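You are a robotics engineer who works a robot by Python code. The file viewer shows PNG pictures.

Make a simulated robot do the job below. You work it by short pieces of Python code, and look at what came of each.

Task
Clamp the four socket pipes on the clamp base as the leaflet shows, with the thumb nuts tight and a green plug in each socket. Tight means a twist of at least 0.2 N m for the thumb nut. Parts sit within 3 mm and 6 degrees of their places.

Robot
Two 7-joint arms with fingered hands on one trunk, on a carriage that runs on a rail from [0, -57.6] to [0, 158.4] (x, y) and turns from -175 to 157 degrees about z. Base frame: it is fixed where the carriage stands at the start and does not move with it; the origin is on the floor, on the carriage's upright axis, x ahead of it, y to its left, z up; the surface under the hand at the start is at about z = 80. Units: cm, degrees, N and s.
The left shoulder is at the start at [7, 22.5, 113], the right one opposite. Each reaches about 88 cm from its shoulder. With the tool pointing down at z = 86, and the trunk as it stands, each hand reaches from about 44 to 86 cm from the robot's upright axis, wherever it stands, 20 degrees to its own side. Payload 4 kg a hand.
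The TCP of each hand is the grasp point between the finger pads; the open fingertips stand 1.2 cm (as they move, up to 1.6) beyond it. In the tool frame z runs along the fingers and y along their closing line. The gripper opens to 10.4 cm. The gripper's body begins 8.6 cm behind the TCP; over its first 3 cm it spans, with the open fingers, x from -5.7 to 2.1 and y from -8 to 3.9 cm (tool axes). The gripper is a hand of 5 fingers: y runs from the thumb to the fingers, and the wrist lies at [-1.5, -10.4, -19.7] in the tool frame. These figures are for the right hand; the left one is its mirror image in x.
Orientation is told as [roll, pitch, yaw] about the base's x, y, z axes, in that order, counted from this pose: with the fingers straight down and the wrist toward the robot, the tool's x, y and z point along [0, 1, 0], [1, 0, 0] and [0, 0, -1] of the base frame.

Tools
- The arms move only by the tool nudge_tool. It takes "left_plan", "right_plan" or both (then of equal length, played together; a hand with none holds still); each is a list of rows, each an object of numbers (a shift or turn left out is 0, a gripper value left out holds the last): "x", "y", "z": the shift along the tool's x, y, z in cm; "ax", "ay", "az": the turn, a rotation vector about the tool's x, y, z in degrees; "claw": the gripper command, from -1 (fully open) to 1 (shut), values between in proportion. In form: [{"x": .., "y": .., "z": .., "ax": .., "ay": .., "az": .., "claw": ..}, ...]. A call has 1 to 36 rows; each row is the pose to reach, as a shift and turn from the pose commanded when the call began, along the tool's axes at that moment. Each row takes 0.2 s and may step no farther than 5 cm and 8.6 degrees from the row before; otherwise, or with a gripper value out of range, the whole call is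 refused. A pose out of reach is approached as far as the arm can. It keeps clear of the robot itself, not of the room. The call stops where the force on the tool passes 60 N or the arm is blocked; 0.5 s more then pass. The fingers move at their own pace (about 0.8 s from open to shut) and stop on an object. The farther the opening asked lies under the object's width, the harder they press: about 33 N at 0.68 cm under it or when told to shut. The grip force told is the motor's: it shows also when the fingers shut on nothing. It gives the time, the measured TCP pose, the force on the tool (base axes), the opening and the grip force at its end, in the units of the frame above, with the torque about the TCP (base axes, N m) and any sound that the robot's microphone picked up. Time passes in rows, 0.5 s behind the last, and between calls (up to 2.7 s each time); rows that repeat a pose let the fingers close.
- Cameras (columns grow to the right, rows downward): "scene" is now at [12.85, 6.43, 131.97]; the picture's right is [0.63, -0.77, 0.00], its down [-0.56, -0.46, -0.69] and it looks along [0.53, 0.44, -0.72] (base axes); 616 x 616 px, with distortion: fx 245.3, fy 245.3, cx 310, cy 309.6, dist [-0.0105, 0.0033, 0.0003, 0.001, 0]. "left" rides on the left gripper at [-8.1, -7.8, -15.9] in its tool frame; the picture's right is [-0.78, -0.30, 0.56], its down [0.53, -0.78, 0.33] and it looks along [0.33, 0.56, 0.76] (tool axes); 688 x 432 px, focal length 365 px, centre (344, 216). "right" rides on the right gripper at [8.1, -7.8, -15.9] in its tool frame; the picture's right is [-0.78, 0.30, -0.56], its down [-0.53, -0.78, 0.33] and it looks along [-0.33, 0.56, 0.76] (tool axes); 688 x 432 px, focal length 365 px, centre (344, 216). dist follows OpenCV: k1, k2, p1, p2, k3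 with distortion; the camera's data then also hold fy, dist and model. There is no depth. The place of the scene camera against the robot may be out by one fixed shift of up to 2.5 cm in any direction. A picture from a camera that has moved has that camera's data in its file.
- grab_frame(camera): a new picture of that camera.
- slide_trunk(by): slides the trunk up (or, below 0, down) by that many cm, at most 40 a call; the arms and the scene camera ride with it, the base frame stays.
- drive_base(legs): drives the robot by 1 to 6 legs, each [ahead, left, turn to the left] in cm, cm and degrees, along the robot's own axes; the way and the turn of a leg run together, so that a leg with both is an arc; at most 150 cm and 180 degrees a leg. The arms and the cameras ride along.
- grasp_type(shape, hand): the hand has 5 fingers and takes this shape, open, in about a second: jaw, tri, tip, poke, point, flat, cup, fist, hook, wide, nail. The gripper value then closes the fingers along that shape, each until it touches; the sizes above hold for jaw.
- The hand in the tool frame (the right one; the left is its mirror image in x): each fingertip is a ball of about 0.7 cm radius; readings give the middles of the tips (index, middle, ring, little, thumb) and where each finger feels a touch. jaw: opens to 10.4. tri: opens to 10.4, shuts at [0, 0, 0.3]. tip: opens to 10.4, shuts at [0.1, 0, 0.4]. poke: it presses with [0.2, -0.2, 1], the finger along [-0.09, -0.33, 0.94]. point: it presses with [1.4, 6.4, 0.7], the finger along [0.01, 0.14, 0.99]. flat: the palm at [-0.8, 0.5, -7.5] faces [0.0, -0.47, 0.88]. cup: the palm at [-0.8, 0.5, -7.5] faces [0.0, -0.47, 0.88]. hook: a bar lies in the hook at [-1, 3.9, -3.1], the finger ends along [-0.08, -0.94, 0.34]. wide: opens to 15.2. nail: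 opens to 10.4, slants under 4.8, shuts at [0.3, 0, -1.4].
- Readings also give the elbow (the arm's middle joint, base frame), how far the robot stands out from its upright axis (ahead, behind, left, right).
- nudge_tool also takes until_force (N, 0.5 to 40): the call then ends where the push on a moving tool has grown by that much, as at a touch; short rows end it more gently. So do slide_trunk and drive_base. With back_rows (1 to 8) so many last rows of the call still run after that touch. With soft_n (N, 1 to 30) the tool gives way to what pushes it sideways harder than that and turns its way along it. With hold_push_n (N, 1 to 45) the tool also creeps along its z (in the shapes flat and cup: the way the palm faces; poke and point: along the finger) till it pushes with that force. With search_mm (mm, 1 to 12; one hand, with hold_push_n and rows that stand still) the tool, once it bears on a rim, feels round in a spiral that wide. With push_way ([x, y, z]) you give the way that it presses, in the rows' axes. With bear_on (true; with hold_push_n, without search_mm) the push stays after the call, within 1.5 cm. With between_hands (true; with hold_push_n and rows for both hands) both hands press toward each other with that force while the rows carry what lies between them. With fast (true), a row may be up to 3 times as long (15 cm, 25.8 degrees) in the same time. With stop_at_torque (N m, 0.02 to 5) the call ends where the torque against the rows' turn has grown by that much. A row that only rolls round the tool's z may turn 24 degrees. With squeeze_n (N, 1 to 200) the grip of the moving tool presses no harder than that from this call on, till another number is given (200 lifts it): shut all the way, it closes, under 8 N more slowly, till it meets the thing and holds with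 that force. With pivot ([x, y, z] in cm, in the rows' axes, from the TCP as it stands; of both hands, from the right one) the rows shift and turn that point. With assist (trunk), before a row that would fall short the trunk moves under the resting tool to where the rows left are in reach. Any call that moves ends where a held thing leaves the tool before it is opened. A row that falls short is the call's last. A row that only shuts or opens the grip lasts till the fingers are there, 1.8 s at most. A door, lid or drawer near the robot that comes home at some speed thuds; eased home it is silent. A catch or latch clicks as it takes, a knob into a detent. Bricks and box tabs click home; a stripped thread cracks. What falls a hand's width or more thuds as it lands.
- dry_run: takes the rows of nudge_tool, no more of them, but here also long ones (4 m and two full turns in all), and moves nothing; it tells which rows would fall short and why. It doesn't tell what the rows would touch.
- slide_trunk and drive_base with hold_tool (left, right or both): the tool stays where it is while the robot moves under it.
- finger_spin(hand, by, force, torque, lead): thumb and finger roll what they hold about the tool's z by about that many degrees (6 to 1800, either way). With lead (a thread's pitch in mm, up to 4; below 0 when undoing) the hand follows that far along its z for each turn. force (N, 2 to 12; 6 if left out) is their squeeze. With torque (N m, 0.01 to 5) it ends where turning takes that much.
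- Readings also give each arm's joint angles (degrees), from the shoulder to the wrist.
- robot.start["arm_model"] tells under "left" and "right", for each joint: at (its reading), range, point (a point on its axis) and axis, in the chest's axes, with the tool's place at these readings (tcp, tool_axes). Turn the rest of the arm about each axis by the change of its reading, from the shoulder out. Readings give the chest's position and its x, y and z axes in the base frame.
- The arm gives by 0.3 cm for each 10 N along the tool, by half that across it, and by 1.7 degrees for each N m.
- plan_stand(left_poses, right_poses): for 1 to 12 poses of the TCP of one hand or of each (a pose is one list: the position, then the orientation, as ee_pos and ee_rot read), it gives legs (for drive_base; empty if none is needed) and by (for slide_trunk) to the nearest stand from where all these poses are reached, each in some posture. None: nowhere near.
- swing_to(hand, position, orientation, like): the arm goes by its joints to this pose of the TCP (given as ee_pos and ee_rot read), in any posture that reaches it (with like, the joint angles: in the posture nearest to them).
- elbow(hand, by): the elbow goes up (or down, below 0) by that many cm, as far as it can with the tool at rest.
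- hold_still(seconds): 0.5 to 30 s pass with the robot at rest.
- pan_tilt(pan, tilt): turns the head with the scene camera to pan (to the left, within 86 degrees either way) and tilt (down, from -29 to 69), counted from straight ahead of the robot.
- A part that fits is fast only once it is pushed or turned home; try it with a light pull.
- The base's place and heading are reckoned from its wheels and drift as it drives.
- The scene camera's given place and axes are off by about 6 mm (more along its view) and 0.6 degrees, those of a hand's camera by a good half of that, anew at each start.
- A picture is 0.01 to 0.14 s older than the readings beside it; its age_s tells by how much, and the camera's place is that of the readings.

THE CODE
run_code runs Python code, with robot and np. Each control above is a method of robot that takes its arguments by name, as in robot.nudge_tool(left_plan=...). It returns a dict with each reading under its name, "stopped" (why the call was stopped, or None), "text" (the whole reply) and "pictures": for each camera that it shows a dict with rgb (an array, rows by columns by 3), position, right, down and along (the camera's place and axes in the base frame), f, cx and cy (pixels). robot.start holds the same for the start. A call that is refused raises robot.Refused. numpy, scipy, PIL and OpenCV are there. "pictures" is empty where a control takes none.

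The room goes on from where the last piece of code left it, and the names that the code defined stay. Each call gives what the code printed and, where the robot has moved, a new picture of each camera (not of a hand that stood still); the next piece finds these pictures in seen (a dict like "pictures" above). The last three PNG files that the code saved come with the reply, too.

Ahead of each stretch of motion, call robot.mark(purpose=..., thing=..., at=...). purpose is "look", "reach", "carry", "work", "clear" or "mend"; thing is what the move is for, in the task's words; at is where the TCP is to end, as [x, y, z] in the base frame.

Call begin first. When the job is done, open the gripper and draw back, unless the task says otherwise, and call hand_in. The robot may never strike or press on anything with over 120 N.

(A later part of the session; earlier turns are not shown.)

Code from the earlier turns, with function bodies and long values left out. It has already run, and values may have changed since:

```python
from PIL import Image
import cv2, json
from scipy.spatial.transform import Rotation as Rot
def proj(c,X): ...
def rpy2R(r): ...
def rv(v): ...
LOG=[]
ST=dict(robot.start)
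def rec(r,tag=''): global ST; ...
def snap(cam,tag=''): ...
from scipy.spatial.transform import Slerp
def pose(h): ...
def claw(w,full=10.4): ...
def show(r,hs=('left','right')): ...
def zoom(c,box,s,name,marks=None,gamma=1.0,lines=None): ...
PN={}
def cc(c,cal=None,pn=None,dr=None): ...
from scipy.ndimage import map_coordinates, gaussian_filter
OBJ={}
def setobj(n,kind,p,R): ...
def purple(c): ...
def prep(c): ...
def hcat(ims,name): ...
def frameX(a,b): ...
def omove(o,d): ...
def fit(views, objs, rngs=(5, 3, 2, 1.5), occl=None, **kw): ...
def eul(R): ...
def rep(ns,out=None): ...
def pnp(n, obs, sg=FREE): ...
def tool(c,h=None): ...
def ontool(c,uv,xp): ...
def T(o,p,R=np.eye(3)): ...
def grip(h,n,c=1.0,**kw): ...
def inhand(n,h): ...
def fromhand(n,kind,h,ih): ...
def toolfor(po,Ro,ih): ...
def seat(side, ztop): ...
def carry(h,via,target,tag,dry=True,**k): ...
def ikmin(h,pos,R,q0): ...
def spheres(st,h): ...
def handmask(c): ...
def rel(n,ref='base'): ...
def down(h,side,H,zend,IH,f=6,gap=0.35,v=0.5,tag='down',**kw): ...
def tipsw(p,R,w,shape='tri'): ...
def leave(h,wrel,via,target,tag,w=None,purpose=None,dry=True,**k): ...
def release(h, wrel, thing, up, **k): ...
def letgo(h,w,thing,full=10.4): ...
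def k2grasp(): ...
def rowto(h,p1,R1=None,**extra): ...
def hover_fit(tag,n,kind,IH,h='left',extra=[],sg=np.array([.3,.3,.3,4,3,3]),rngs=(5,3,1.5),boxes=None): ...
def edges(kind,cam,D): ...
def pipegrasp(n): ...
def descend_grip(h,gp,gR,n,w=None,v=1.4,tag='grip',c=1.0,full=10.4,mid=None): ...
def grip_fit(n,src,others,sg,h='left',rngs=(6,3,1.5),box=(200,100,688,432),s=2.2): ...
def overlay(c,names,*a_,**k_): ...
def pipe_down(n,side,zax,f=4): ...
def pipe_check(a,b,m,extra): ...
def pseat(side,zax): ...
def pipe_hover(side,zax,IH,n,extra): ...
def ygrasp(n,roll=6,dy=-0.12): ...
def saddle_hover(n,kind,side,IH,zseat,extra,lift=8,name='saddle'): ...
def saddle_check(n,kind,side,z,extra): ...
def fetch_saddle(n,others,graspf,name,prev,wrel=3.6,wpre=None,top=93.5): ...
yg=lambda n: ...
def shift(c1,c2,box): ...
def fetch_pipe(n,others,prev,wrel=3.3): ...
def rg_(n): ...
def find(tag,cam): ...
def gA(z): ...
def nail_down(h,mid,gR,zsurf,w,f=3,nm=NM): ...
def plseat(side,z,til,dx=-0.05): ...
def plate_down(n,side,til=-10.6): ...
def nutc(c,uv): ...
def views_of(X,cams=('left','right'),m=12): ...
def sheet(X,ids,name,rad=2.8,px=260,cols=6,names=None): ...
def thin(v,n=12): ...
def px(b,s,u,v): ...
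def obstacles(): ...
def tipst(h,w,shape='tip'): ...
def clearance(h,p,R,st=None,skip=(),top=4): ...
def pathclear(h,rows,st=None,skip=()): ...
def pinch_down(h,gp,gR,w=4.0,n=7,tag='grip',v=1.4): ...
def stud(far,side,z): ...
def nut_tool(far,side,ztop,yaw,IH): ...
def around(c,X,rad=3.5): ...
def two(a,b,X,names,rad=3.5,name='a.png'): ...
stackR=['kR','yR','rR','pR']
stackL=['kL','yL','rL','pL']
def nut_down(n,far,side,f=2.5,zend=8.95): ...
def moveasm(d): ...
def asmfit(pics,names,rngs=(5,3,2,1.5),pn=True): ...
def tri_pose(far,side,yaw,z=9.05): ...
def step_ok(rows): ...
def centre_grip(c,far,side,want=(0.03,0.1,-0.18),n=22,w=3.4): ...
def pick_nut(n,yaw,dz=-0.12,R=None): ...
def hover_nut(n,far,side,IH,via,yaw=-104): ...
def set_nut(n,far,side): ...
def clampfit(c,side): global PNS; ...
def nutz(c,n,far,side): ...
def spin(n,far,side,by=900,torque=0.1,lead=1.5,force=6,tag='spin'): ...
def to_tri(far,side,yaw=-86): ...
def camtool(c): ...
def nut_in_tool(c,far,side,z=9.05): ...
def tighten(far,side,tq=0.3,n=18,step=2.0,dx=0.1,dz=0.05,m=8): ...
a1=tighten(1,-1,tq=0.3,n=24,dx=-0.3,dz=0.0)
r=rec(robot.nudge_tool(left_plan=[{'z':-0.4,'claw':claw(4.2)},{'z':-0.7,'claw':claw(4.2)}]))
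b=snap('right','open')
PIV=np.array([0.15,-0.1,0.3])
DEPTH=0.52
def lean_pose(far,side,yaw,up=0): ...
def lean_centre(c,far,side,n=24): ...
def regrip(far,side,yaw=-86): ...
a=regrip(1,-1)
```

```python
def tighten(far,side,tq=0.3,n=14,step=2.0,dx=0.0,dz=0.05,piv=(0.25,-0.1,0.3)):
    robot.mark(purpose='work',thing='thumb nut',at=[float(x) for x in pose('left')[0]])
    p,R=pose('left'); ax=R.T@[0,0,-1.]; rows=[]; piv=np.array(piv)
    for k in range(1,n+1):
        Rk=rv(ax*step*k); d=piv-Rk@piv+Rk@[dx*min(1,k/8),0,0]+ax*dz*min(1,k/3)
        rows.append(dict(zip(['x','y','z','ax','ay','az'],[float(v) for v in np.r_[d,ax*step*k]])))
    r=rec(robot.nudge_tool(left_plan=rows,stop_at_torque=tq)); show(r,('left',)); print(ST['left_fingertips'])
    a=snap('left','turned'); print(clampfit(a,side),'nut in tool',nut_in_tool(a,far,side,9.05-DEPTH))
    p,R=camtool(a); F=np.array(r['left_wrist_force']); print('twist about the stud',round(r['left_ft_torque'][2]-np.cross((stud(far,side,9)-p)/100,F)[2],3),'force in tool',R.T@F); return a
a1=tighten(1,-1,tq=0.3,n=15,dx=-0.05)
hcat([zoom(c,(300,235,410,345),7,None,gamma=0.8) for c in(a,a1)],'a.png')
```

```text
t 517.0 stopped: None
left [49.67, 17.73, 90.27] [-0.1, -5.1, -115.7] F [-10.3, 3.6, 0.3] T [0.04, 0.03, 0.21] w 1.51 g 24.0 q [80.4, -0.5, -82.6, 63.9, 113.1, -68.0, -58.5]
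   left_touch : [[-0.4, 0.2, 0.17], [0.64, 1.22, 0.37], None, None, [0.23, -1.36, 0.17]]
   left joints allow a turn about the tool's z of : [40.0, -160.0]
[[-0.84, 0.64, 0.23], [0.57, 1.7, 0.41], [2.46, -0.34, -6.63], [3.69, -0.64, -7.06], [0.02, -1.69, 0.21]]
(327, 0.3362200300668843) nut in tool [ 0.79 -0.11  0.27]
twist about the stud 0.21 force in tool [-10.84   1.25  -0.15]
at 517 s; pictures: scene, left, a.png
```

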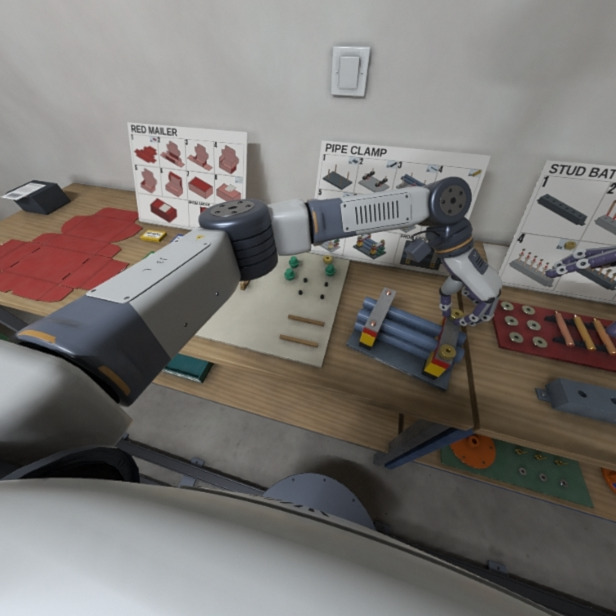

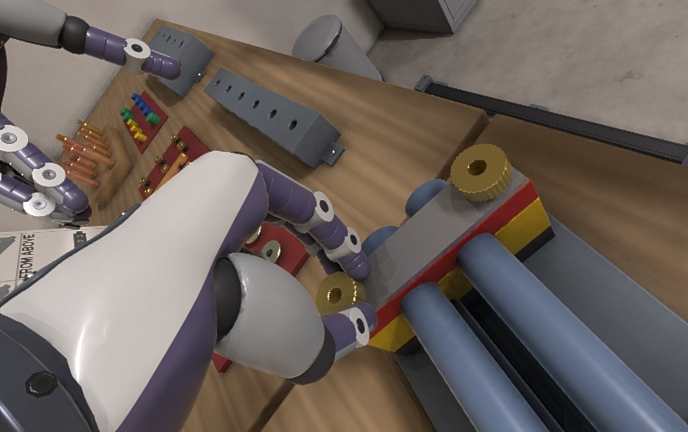

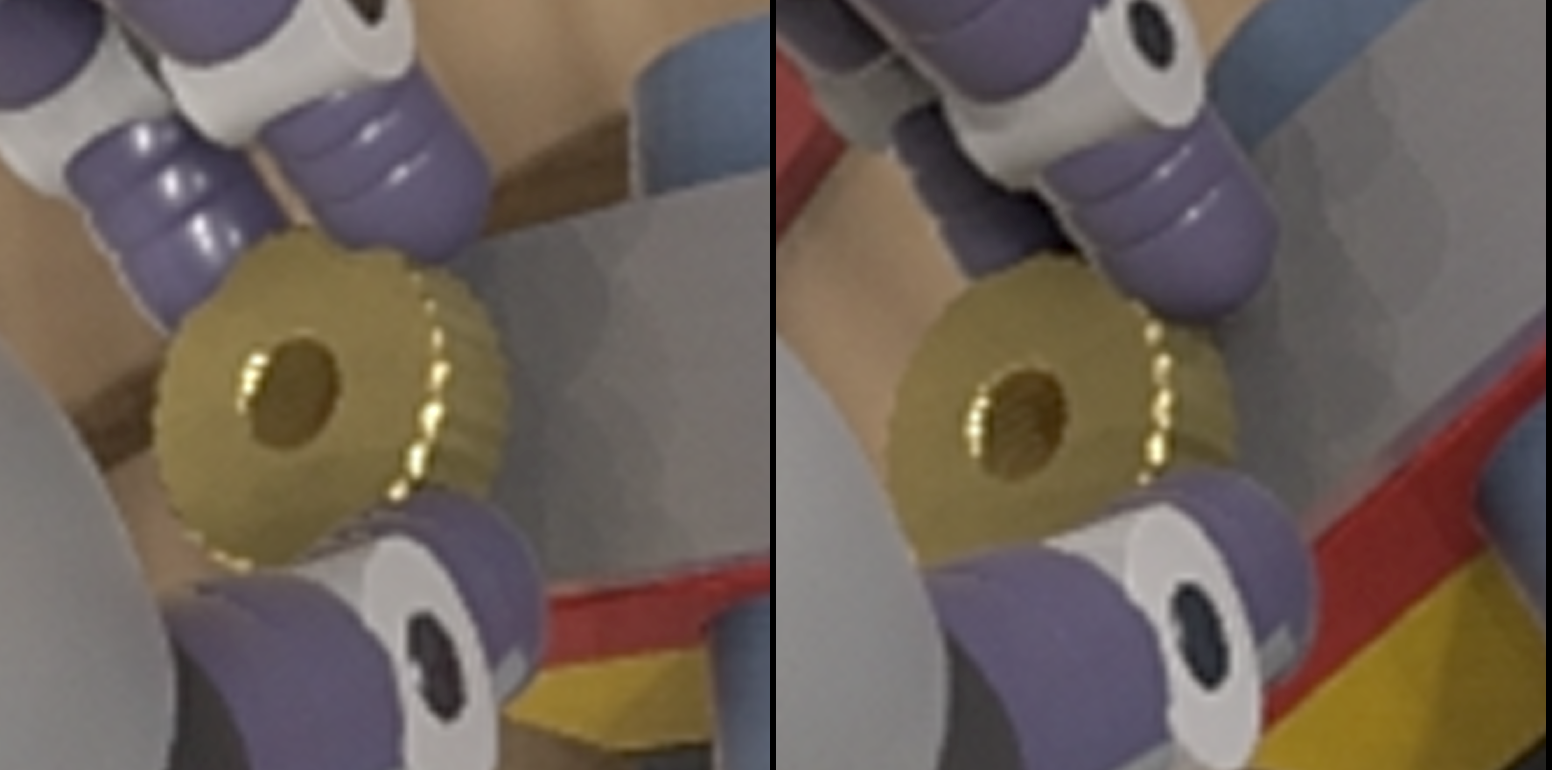

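```python
r=rec(robot.nudge_tool(left_plan=[{'claw':claw(3.5)}])); show(r,('left',))
a=snap('left','tri'); print(clampfit(a,-1),nut_in_tool(a,1,-1,9.05-DEPTH))
PIV=np.array([-0.03,-0.1,0.3])
a=lean_centre(a,1,-1,n=26)
zoom(a,(280,200,440,360),5,'a.png',gamma=0.8)
```

```text
t 518.8 stopped: None
left [49.84, 17.61, 90.14] [-0.2, -5.1, -115.8] F [0.0, 0.8, 0.2] T [0.01, 0.03, -0.01] w 3.43 g 0.0 q [80.4, -0.4, -82.5, 64.0, 113.0, -68.0, -58.5]
   left_mean force : [-3.76, 2.36, 0.26]
   right_mean force : [-0.15, 0.07, -0.11]
   left joints allow a turn about the tool's z of : [40.0, -160.0]
(366, 0.32860530240016417) [ 0.69 -0.16  0.14]
Traceback (most recent call last):
  File "code135", line 4, in <module>
    a=lean_centre(a,1,-1,n=26)
  File "code133", line 5, in lean_centre
    d=nut_in_tool(c,far,side,9.05-DEPTH)-PIV; assert np.abs(d).max()<0.6; row=dict(zip('xyz',[float(v) for v in d]))
                                                     ^^^^^^^^^^^^^^^^^^^
AssertionError
at 519 s; pictures: scene, left
```

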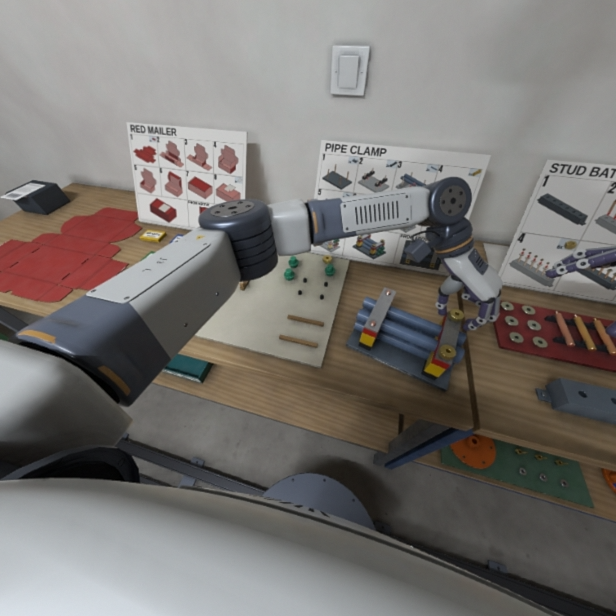

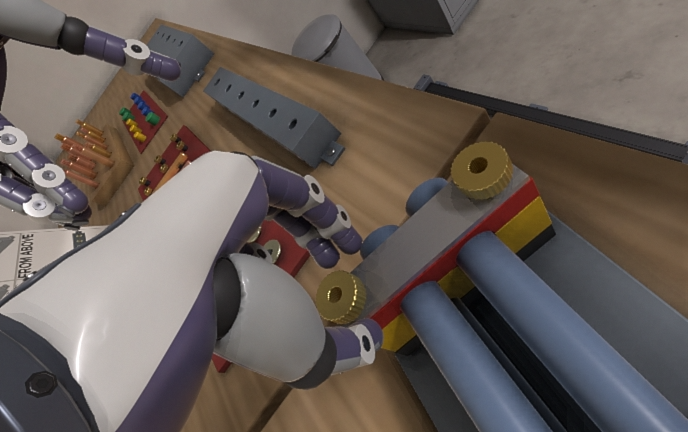

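```python
def lean_centre(c,far,side,n=24):
    d=nut_in_tool(c,far,side,9.05-DEPTH)-PIV; assert np.abs(d).max()<0.9; row=dict(zip('xyz',[float(v) for v in d]))
    r=rec(robot.nudge_tool(left_plan=[dict(row),dict(row),{**row,'claw':1},dict(row),dict(row),dict(row),dict(row)],squeeze_n=n)); show(r,('left',)); print(ST['left_fingertips'])
    a=snap('left','tri grip'); print(clampfit(a,side),'nut in tool',nut_in_tool(a,far,side,9.05-DEPTH)); return a
PIV=np.array([0.03,-0.1,0.27])
a=lean_centre(a,1,-1,n=26)
zoom(a,(280,200,440,360),5,'a.png',gamma=0.8)
```

```text
t 521.4 stopped: None
left [50.97, 17.24, 90.42] [-0.2, -5.1, -115.7] F [1.3, -1.4, -1.0] T [-0.03, 0.0, 0.0] w 1.62 g 19.1 q [82.4, -1.9, -84.2, 60.4, 116.2, -68.3, -60.8]
   left_mean force : [0.03, -0.81, -0.03]
   left_touch : [[-0.79, 1.18, 0.32], [0.69, 0.96, 0.29], None, None, [0.05, -1.33, 0.3]]
   right_mean force : [0.08, 0.01, 0.01]
   left joints allow a turn about the tool's z of : [30.0, -150.0]
[[-1.02, 1.66, 0.39], [0.88, 1.27, 0.33], [2.59, -0.68, -6.28], [3.67, -0.72, -6.9], [0.24, -1.67, 0.22]]
(354, 0.3335005057861137) nut in tool [-0.39  0.01  0.41]
at 521 s; pictures: scene, left, a.png
```

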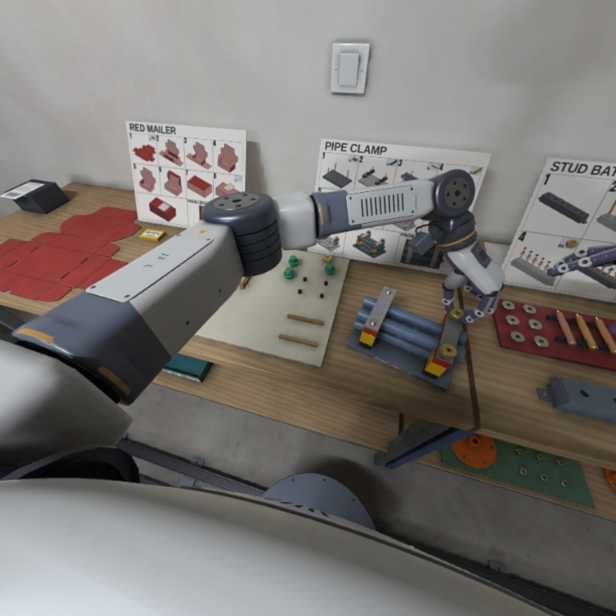

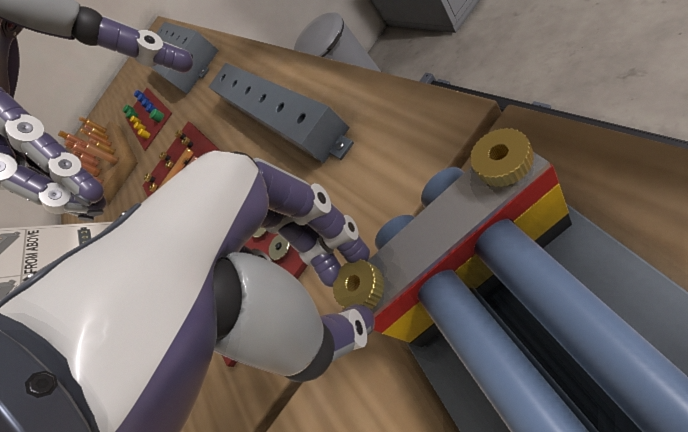

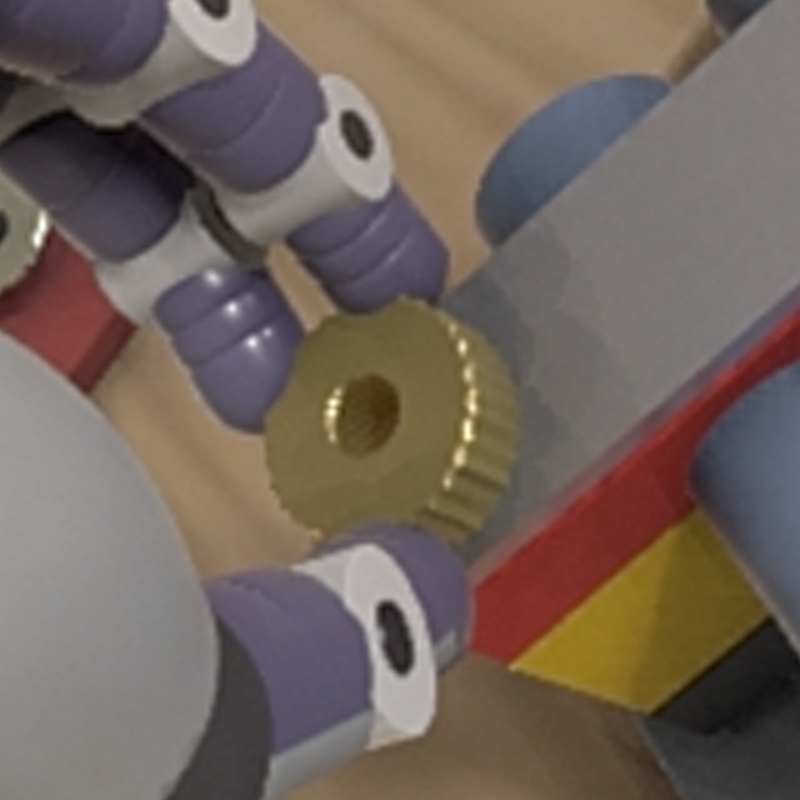

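```python
row={'x':-0.42,'y':0.05,'z':0.12}
r=rec(robot.nudge_tool(left_plan=[{'claw':claw(3.2)},dict(row),dict(row),{**row,'claw':1}]+[dict(row) for _ in range(5)],squeeze_n=26)); show(r,('left',)); print(ST['left_fingertips'])
a=snap('left','tri grip'); print(clampfit(a,-1),'nut in tool',nut_in_tool(a,1,-1,9.05-DEPTH))
zoom(a,(280,200,440,360),5,'a.png',gamma=0.8)
```

```text
t 525.1 stopped: None
left [50.49, 17.5, 90.34] [-0.1, -4.9, -115.6] F [-0.4, 1.7, 0.4] T [0.05, 0.01, 0.06] w 1.73 g 26.0 q [82.2, -1.2, -84.3, 61.9, 115.8, -67.7, -60.0]
   left_mean force : [0.05, 0.77, 0.18]
   left_touch : [[-0.67, 1.08, 0.25], [0.56, 1.24, 0.3], None, None, [-0.06, -1.34, 0.36]]
   right_mean force : [-0.03, 0.0, 0.24]
   left joints allow a turn about the tool's z of : [40.0, -160.0]
[[-0.98, 1.48, 0.45], [0.85, 1.63, 0.39], [2.51, -0.51, -6.5], [3.7, -0.49, -7.06], [-0.03, -1.84, 0.32]]
(344, 0.31456924973752964) nut in tool [0.05 0.04 0.29]
at 525 s; pictures: scene, left, a.png
```

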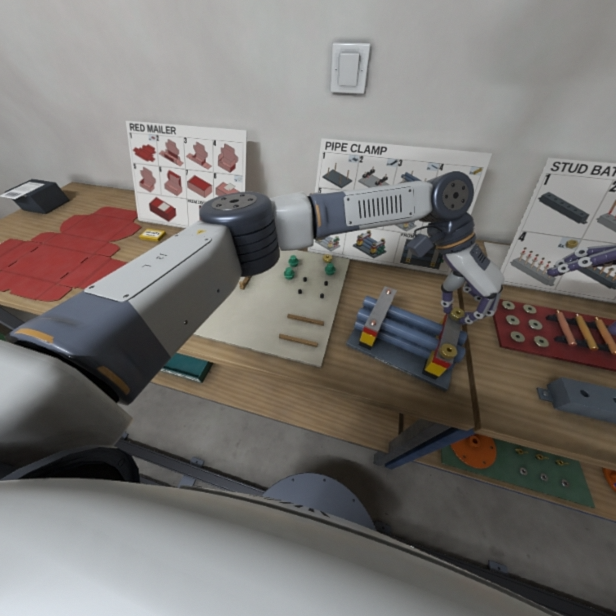

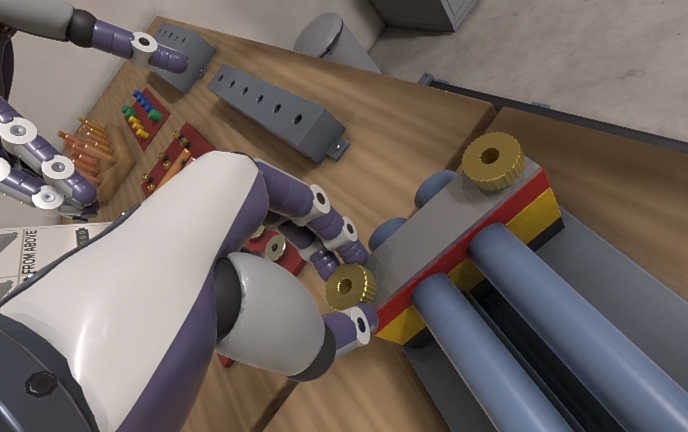

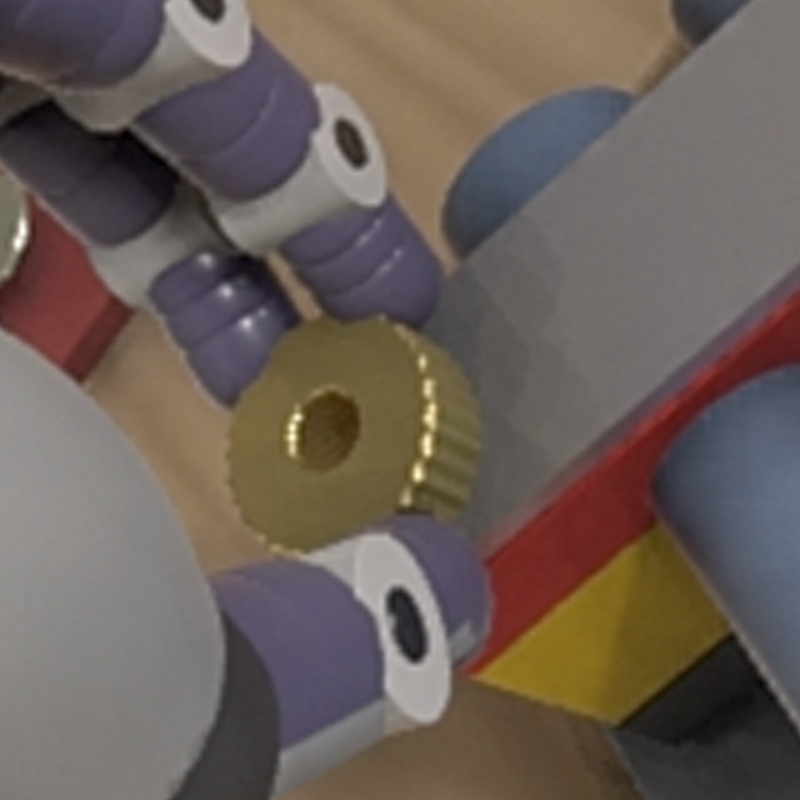

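```python
a1=tighten(1,-1,tq=0.26,n=6,step=4.0,dx=0.0,dz=0.03,piv=(0.05,0.03,0.3))
hcat([zoom(c,(300,235,410,345),7,None,gamma=0.8) for c in(a,a1)],'a.png')
```

```text
t 526.8 stopped: None
left [50.45, 17.51, 90.33] [0.0, -4.9, -139.6] F [-1.5, 4.2, 0.3] T [0.06, 0.01, 0.19] w 1.64 g 25.8 q [82.4, -13.6, -81.0, 38.8, 118.9, -89.6, -88.0]
   left_touch : [[-0.7, 1.03, 0.37], [0.76, 1.1, 0.33], None, None, [-0.36, -1.31, 0.29]]
   left joints allow a turn about the tool's z of : [10.0, -170.0]
[[-0.86, 1.43, 0.39], [0.88, 1.51, 0.33], [2.48, -0.39, -6.56], [3.66, -0.45, -7.08], [-0.52, -1.74, 0.2]]
(334, 0.3405038429362038) nut in tool [ 0.09 -0.02  0.27]
twist about the stud 0.189 force in tool [-4.18 -1.53 -0.4 ]
at 527 s; pictures: scene, left, a.png
```

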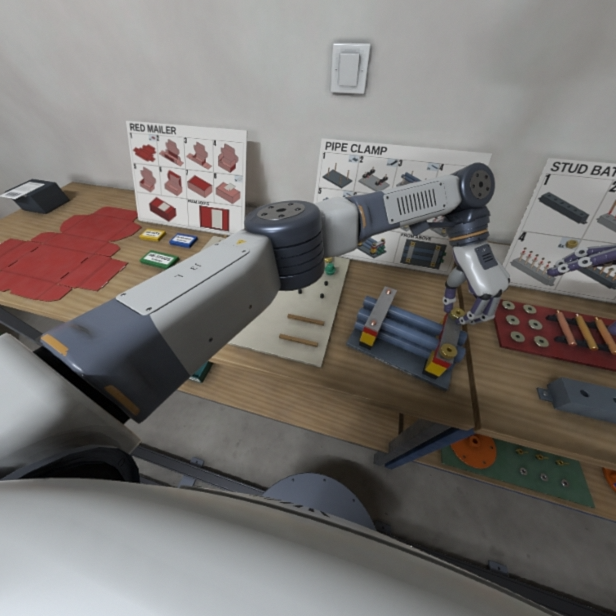

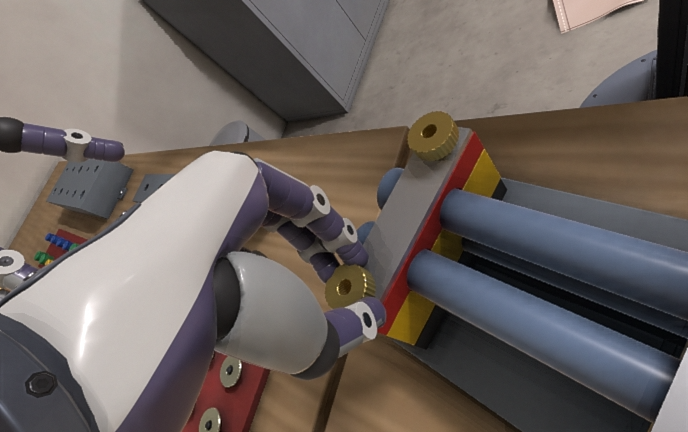

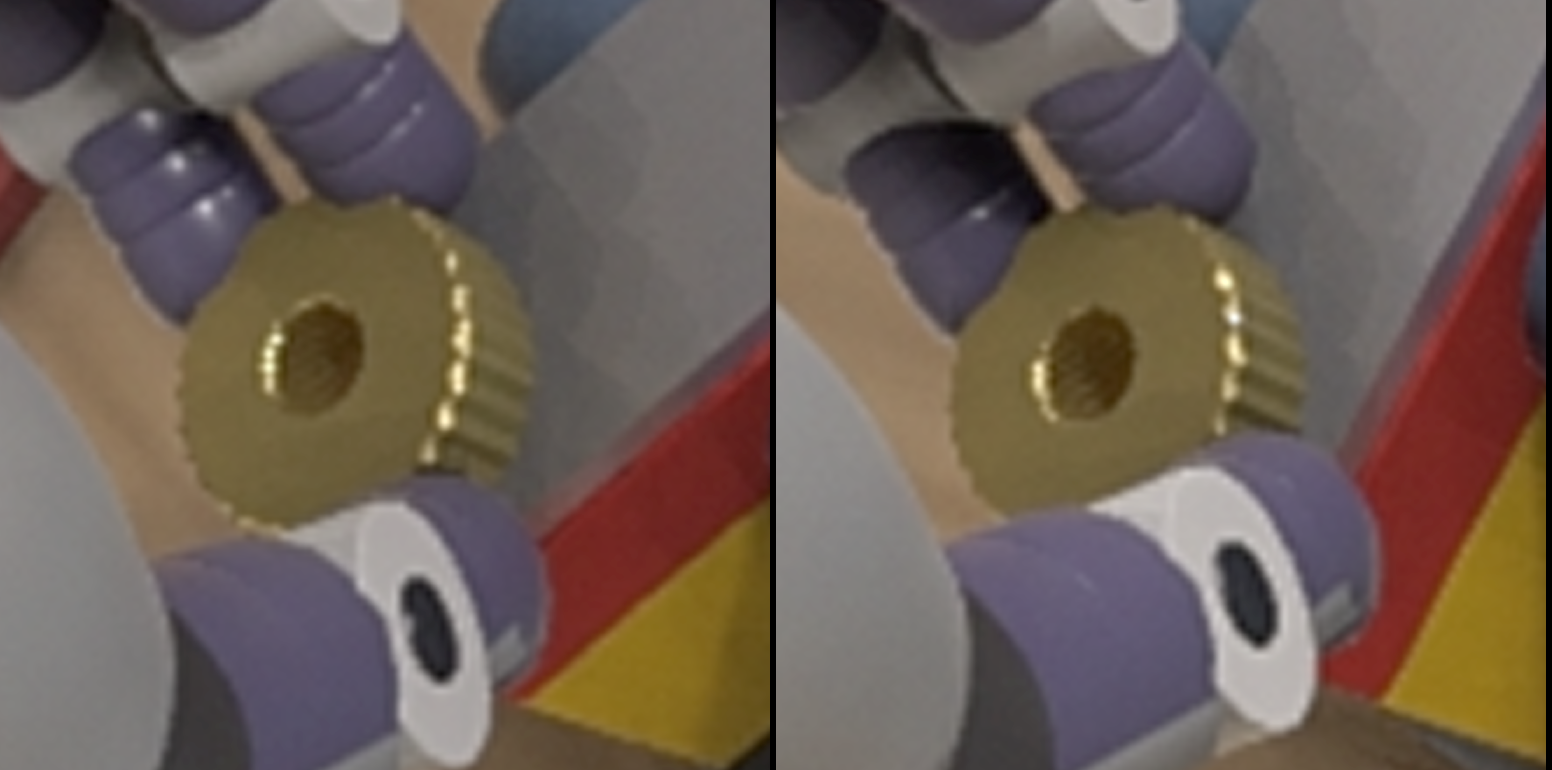

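```python
def knurl(c,far,side,z=9.05,Ns=range(20,60),plot=False):
    prep(c); k=cc(c); B=OBJ['base']; C=stud(far,side,z-0.1); th=np.radians(np.arange(0,360,1.0)); u=np.c_[np.cos(th),np.sin(th),0*th]@B['R'].T
    g=gaussian_filter(c['rgb'].astype(float),(0.4,0.4,0)); view=k['position']-C; view[2]=0; view/=np.linalg.norm(view); fac=u@view
    out={}
    for nm,zz,sel in(('far',0,fac<-0.15),('near',-0.72,fac>0.25)):
        rs=np.linspace(1.22,1.42,5); X=C+[0,0,zz]+u[:,None,:]*rs[None,:,None]; uv=proj(k,X)
        v=np.stack([map_coordinates(g[...,j],[uv[...,1],uv[...,0]],order=3,mode='nearest') for j in range(3)],-1).mean(1)
        s=(v[:,1]+v[:,0]*0.3-1.3*v[:,2])/(v.sum(1)+30)*300
        pm=cv2.dilate(purple(c).astype(np.uint8),np.ones((3,3)))[np.round(uv[:,2,1]).astype(int),np.round(uv[:,2,0]).astype(int)]==0
        w=(sel&pm).astype(float); w=np.clip(gaussian_filter(w,3,mode='wrap')*2-1,0,1); s=np.clip(s-gaussian_filter(s,6,mode='wrap'),-6,6)
        out[nm]=np.array([(w*s*np.exp(-1j*N*th)).sum()/max(w.sum(),1) for N in Ns])
    return out
L=[c for c in LOG if c['cam']=='left' and c['id'] in PN and c['id']>find('on n1','left')['id']]
sp=np.array([np.abs(knurl(c,0,-1)['far'])**2 for c in L]).mean(0); print(np.round(sp,2), 'N=',20+sp.argmax())
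N=20+sp.argmax()
for c in L:
    k1=knurl(c,1,-1,Ns=[N]); k0=knurl(c,0,-1,Ns=[N])
    f=lambda z:'%5.1f (%.1f)'%((-np.degrees(np.angle(z[0]))/N)%(360/N),abs(z[0]))
    print(c['id'],c['tag'].ljust(10),c['st']['left_ee_rot'][2],'n1 far',f(k1['far']),'near',f(k1['near']),'| n2 far',f(k0['far']),'near',f(k0['near']))
```

```text
[0.05 0.07 0.06 0.04 0.04 0.05 0.04 0.03 0.05 0.08 0.09 0.09 0.1  0.13 0.11 0.06 0.04 0.04 0.02 0.01 0.02 0.01 0.01 0.02 0.01 0.01 0.01 0.01 0.01
 0.01 0.01 0.01 0.01 0.   0.   0.01 0.01 0.01 0.01 0.  ] N= 33
146 spin n1s   -103.9 n1 far   3.6 (0.2) near   7.2 (0.1) | n2 far   1.5 (0.3) near   7.6 (0.8)
148 spin n1s   -103.9 n1 far  10.6 (0.3) near   5.3 (0.2) | n2 far   1.1 (0.2) near   7.9 (0.9)
150 tri        -86.1 n1 far   8.2 (0.3) near   6.2 (0.3) | n2 far   3.5 (0.2) near   7.4 (0.5)
151 tri grip   -86.2 n1 far   7.7 (0.1) near   5.3 (0.2) | n2 far   1.8 (0.2) near   6.8 (0.5)
152 turned     -121.6 n1 far   2.4 (0.2) near   6.3 (0.5) | n2 far   8.1 (0.1) near   7.8 (0.5)
153 turned     -147.6 n1 far   9.3 (0.4) near   4.1 (1.1) | n2 far   4.4 (0.4) near   7.5 (0.4)
154 tri        -86.4 n1 far   8.0 (0.3) near   7.2 (0.4) | n2 far   3.8 (0.1) near   7.5 (0.5)
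155 tri grip   -86.4 n1 far   7.9 (0.1) near   7.6 (0.3) | n2 far   2.3 (0.2) near   7.8 (0.6)
156 turned     -134.4 n1 far   9.5 (0.4) near   4.2 (0.4) | n2 far   6.3 (0.2) near   6.7 (0.5)
157 open       -134.4 n1 far   6.6 (0.6) near  10.4 (0.5) | n2 far   0.5 (0.2) near   0.7 (0.4)
159 tri        -86.0 n1 far   3.0 (0.1) near   2.0 (0.4) | n2 far   8.2 (0.7) near   1.8 (1.2)
160 tri grip   -86.1 n1 far   2.1 (0.2) near   0.9 (0.5) | n2 far   7.0 (0.7) near   3.0 (1.4)
161 turned     -115.7 n1 far   0.6 (0.1) near   6.5 (0.4) | n2 far   0.5 (0.1) near   0.9 (0.7)
162 tri        -115.8 n1 far   3.8 (0.3) near   7.1 (0.3) | n2 far   0.6 (0.5) near   1.1 (0.8)
163 tri grip   -115.7 n1 far   2.7 (0.8) near   7.5 (0.5) | n2 far   1.0 (0.2) near   1.2 (0.6)
164 tri grip   -115.6 n1 far   2.5 (0.6) near   7.0 (0.7) | n2 far   0.5 (0.5) near   1.4 (0.8)
165 turned     -139.6 n1 far   1.4 (0.5) near   6.6 (0.6) | n2 far   7.6 (0.5) near  10.6 (0.3)
at 527 s; pictures: none, as the robot has not moved
```

```python
def unwrap(c,far,side,a0=70,a1=230):
    setobj('tmp','nut',stud(far,side,9.05),OBJ['base']['R']); fit([(c,['tmp'])],{'tmp':np.array([0.15,0.15,0.001,0.001,0.001,0.001])},rngs=(3,2,1.5))
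    k=cc(c); B=OBJ['base']; th=np.radians(np.arange(a0,a1,0.125)); u=np.c_[np.cos(th),np.sin(th),0*th]@B['R'].T
    s=np.linspace(-0.25,0.95,60); r=np.where(s<0,1.33+s,1.33); z=np.where(s<0,0,-s)
    X=OBJ['tmp']['p']+u[None]*r[:,None,None]+np.array([0,0,1.])*z[:,None,None]; uv=proj(k,X).astype(np.float32)
    im=cv2.remap(c['rgb'],uv[...,0],uv[...,1],cv2.INTER_CUBIC).astype(float).mean(2)
    im=np.clip(128+6*(im-gaussian_filter(im,(2,50))),0,255).astype(np.uint8); im=np.dstack([im]*3)
    for x in range(0,im.shape[1],80): im[:6,x]=(255,0,0)
    cv2.putText(im,'%d %s %.0f'%(c['id'],c['tag'],c['st']['left_ee_rot'][2]),(3,40),0,0.5,(255,255,0),1); return im
Image.fromarray(np.vstack([unwrap(c,1,-1) for c in L])).save('a.png')
```

```text
at 527 s; pictures: a.png
```

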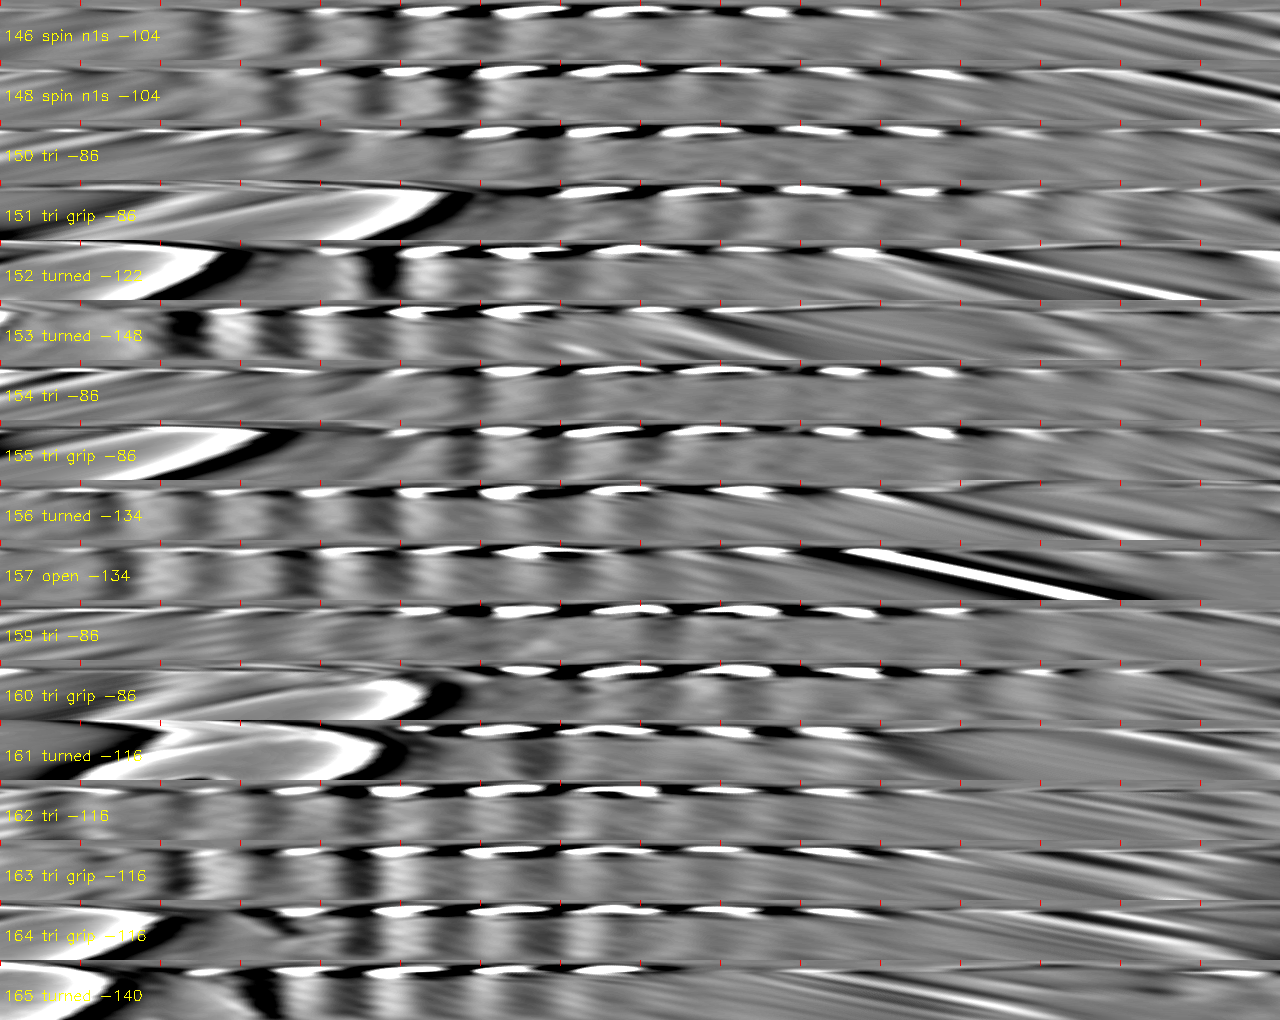

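```python
p,R=pose('left'); ax=R.T@[0,0,-1.]; piv=np.array([0.05,0.03,0.3]); rows=[]
for k in range(1,5):
    Rk=rv(ax*2.2*k); d=piv-Rk@piv+Rk@[0.45*k/4,0,0]+ax*0.05
    rows.append(dict(zip(['x','y','z','ax','ay','az'],[float(v) for v in np.r_[d,ax*2.2*k]]),claw=1.0))
print(robot.dry_run(left_plan=rows)['text'][:120])
r=rec(robot.nudge_tool(left_plan=rows,stop_at_torque=0.12,squeeze_n=32)); show(r,('left',)); print(ST['left_fingertips'])
a2=snap('left','turned'); print(clampfit(a2,-1),'nut in tool',nut_in_tool(a2,1,-1,9.05-DEPTH))
p,R=camtool(a2); F=np.array(r['left_wrist_force']); print('twist about the stud',round(r['left_ft_torque'][2]-np.cross((stud(1,-1,9)-p)/100,F)[2],3),'force in tool',R.T@F)
hcat([zoom(c,(300,235,410,345),7,None,gamma=0.8) for c in(a1,a2)],'a.png')
Image.fromarray(np.vstack([unwrap(c,1,-1) for c in (a1,a2)])).save('b.png')
```

```text
every row is in reach
left fingertips at the last pose, as now bent (base frame): [[49.1, 17.1, 89.9], [49.9, 15.5, 90.0
t 528.0 stopped: None
left [50.52, 17.46, 90.29] [0.0, -4.9, -148.0] F [-3.7, 8.6, -0.3] T [0.02, -0.01, 0.01] w 1.45 g 31.7 q [83.4, -20.5, -80.9, 25.7, 118.3, -97.7, -99.6]
   left_touch : [[-0.78, 1.16, 0.3], [0.66, 1.23, 0.28], None, None, [-0.72, -1.15, 0.26]]
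   left joints allow a turn about the tool's z of : [0.0, -180.0]
[[-1.0, 1.39, 0.43], [0.84, 1.65, 0.37], [2.48, -0.39, -6.56], [3.66, -0.45, -7.08], [-1.0, -1.47, 0.24]]
(339, 0.3075752859933614) nut in tool [0.09 0.03 0.22]
twist about the stud 0.014 force in tool [-9.26 -1.42  0.21]
at 528 s; pictures: scene, left, a.png, b.png
```

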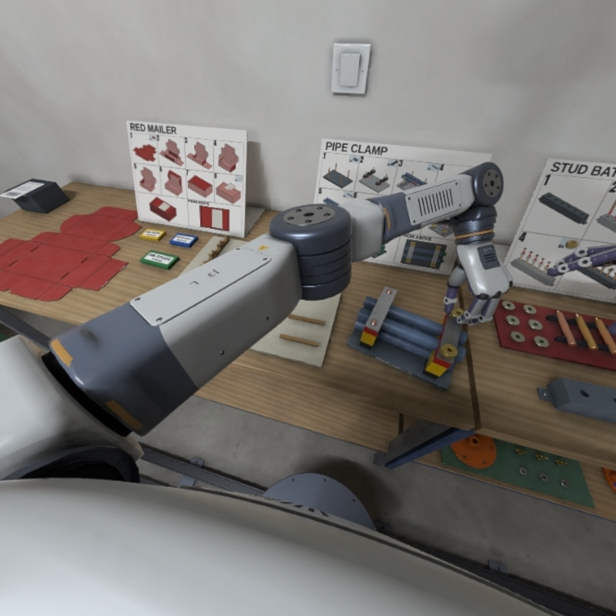

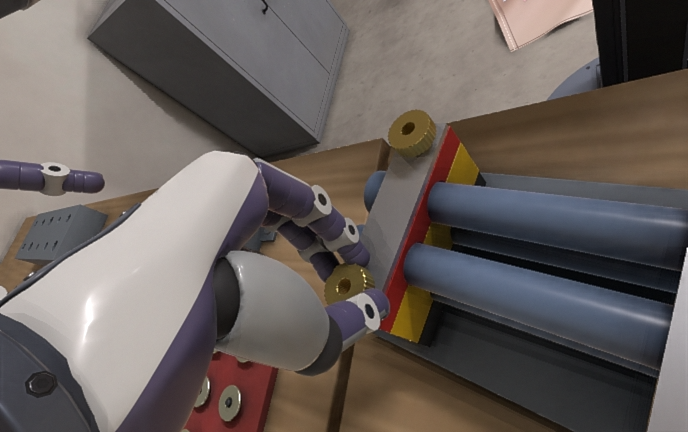

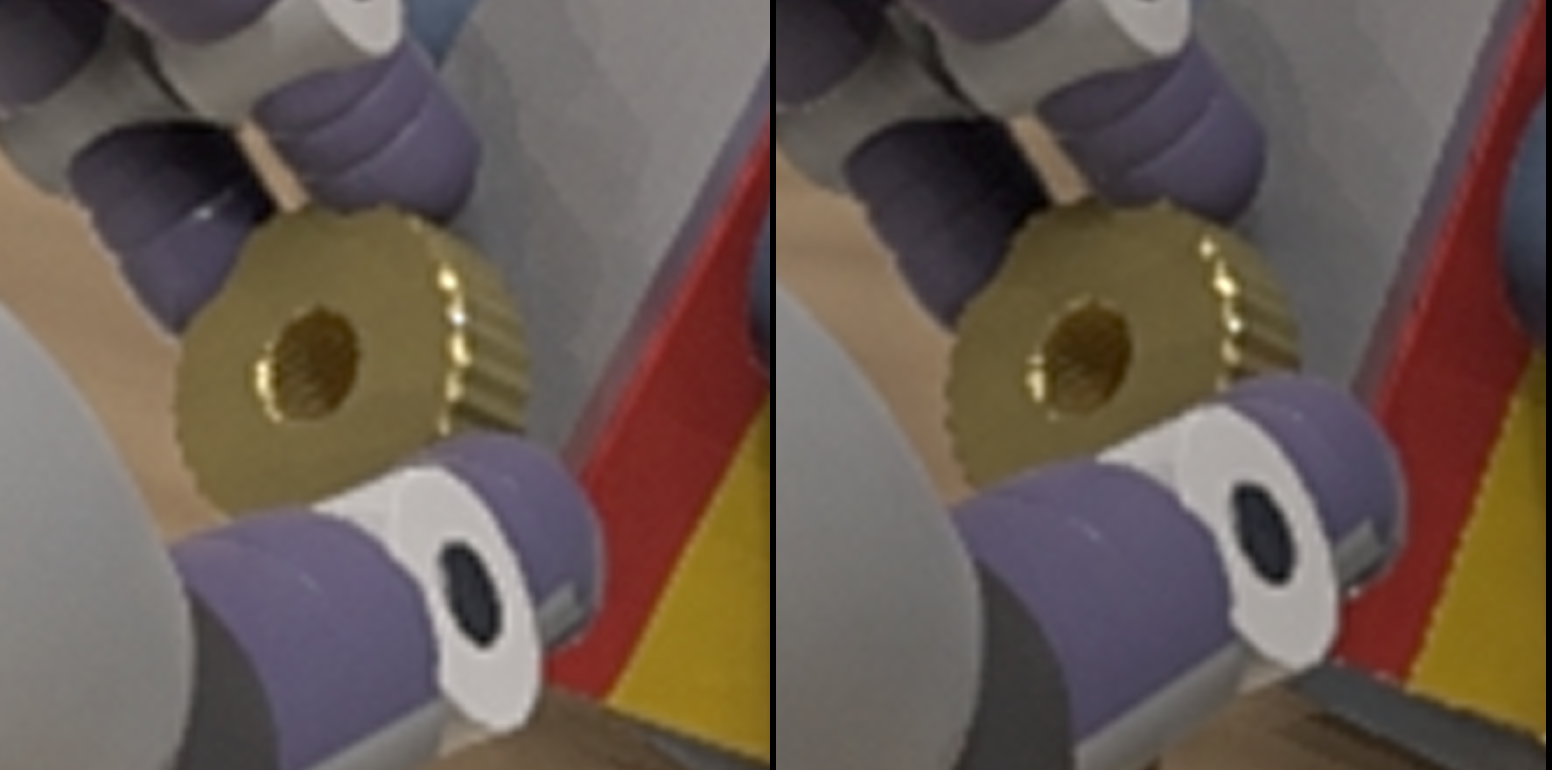

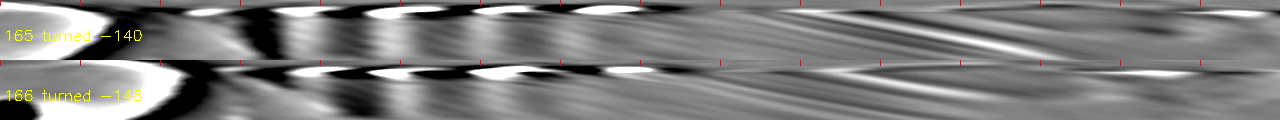

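```python
r=rec(robot.nudge_tool(left_plan=[{'claw':claw(4.0)}])); show(r,('left',))
PIV=np.array([-0.18,-0.03,0.28])
def regrip(far,side,yaw=-86,n=28):
    gp,gR=lean_pose(far,side,yaw,0.05); p,R=pose('left'); m=max(2,int(np.ceil(np.degrees(Rot.from_matrix(R.T@gR).magnitude())/7.5))); sl=Slerp([0,1],Rot.from_matrix([R,gR])); rows=[]
    for k in range(1,m+1):
        f=k/m; rows.append(rowto('left',p+(gp-p)*f+[0,0,0.4*np.sin(np.pi*f)**0.5 if k<m else 0],sl(f).as_matrix()))
    r=rec(robot.nudge_tool(left_plan=rows)); show(r,('left',))
    a=snap('left','tri'); print(clampfit(a,side),nut_in_tool(a,far,side,9.05-DEPTH)); return lean_centre(a,far,side,n)
a=regrip(1,-1,-104)
zoom(a,(280,200,440,360),5,'a.png',gamma=0.8)
```

```text
t 530.4 stopped: None
left [50.41, 17.44, 90.22] [-0.1, -4.8, -148.2] F [0.5, -0.2, -0.1] T [-0.01, 0.01, -0.01] w 4.06 g 0.0 q [83.4, -20.2, -80.9, 26.4, 118.2, -97.8, -99.4]
   left_mean force : [0.07, -0.05, 0.08]
   right_mean force : [0.09, -0.23, 0.18]
   left joints allow a turn about the tool's z of : [0.0, -180.0]
t 532.2 stopped: None
left [50.81, 17.04, 90.25] [0.2, -5.3, -103.3] F [1.0, -0.3, 0.6] T [-0.01, 0.01, 0.0] w 4.06 g 0.1 q [84.2, 2.4, -88.4, 69.8, 112.4, -56.3, -45.1]
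   left joints allow a turn about the tool's z of : [50.0, -140.0]
(375, 0.3386930000111531) [-0.38 -0.38  0.26]
t 534.8 stopped: None
left [50.76, 17.31, 90.3] [0.2, -5.2, -103.4] F [-0.7, 0.6, -0.7] T [0.05, 0.01, 0.05] w 1.85 g 19.7 q [84.1, 3.1, -88.4, 70.6, 112.3, -56.4, -45.0]
   left_mean force : [0.09, -0.07, 0.21]
   left_touch : [[-0.76, 1.21, 0.42], [0.62, 1.13, 0.29], None, None, [-0.03, -1.33, 0.33]]
   right_mean force : [0.02, -0.08, -0.15]
   left joints allow a turn about the tool's z of : [50.0, -140.0]
[[-0.84, 1.61, 0.38], [0.95, 1.3, 0.22], [2.44, -0.67, -6.22], [3.68, -0.79, -6.86], [-0.02, -1.83, 0.26]]
(340, 0.334689219063354) nut in tool [-0.25  0.03  0.27]
at 535 s; pictures: scene, left, a.png
```

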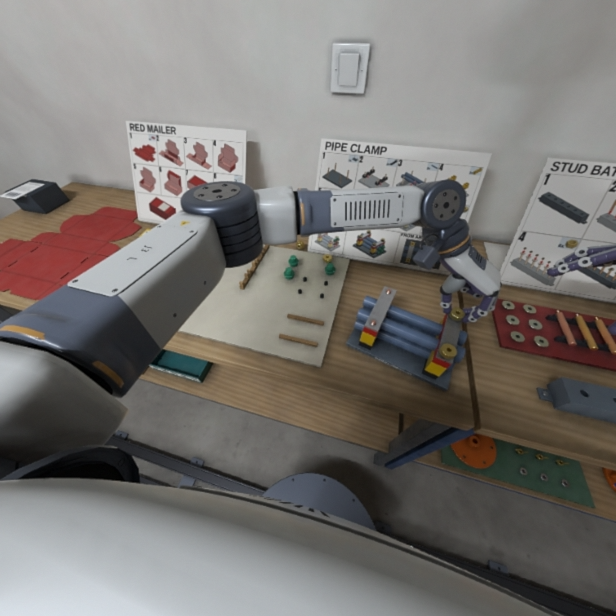

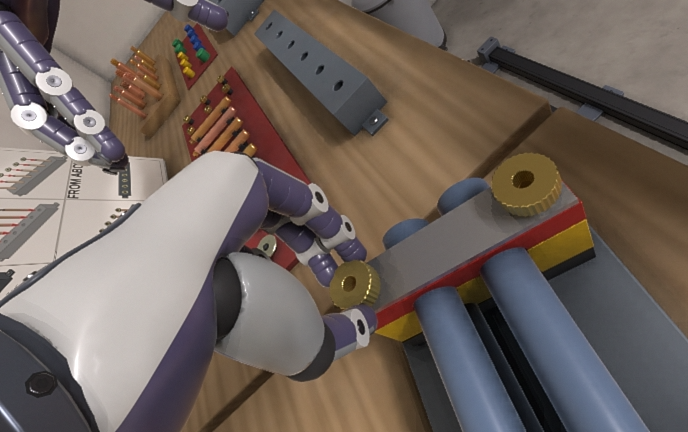

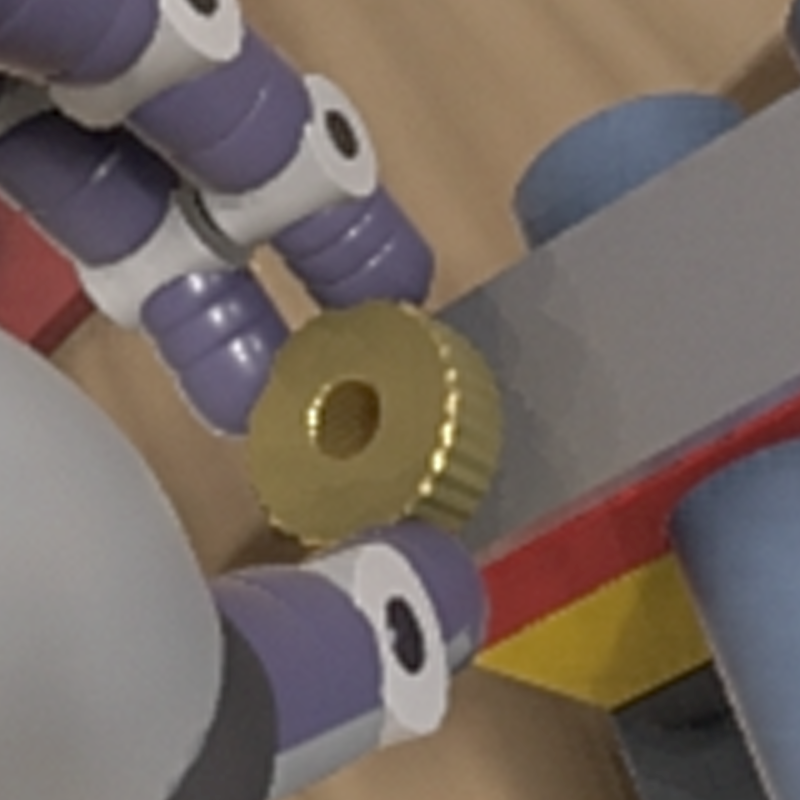

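```python
a1=tighten(1,-1,tq=0.25,n=7,step=2.5,dx=-0.05,dz=0.05,piv=(-0.2,0.03,0.3))
hcat([zoom(c,(300,235,410,345),7,None,gamma=0.8) for c in(a,a1)],'a.png')
Image.fromarray(np.vstack([unwrap(c,1,-1) for c in (LOG[164],LOG[165],a,a1)])).save('b.png')
```

```text
t 536.6 stopped: None
left [50.92, 17.39, 90.27] [0.3, -5.1, -120.5] F [3.2, -1.0, 0.4] T [0.03, 0.0, 0.17] w 1.65 g 28.1 q [82.1, -3.4, -83.7, 57.2, 117.5, -71.6, -66.6]
   left_touch : [[-0.75, 1.37, 0.4], [0.58, 0.94, 0.3], None, None, [-0.39, -1.3, 0.27]]
   left joints allow a turn about the tool's z of : [30.0, -160.0]
[[-0.84, 1.61, 0.38], [0.91, 1.33, 0.22], [2.47, -0.41, -6.57], [3.75, -0.62, -6.95], [-0.42, -1.7, 0.15]]
(342, 0.3726396578797032) nut in tool [-0.36  0.11  0.28]
twist about the stud 0.168 force in tool [ 3.27 -0.73 -0.46]
at 537 s; pictures: scene, left, a.png, b.png
```

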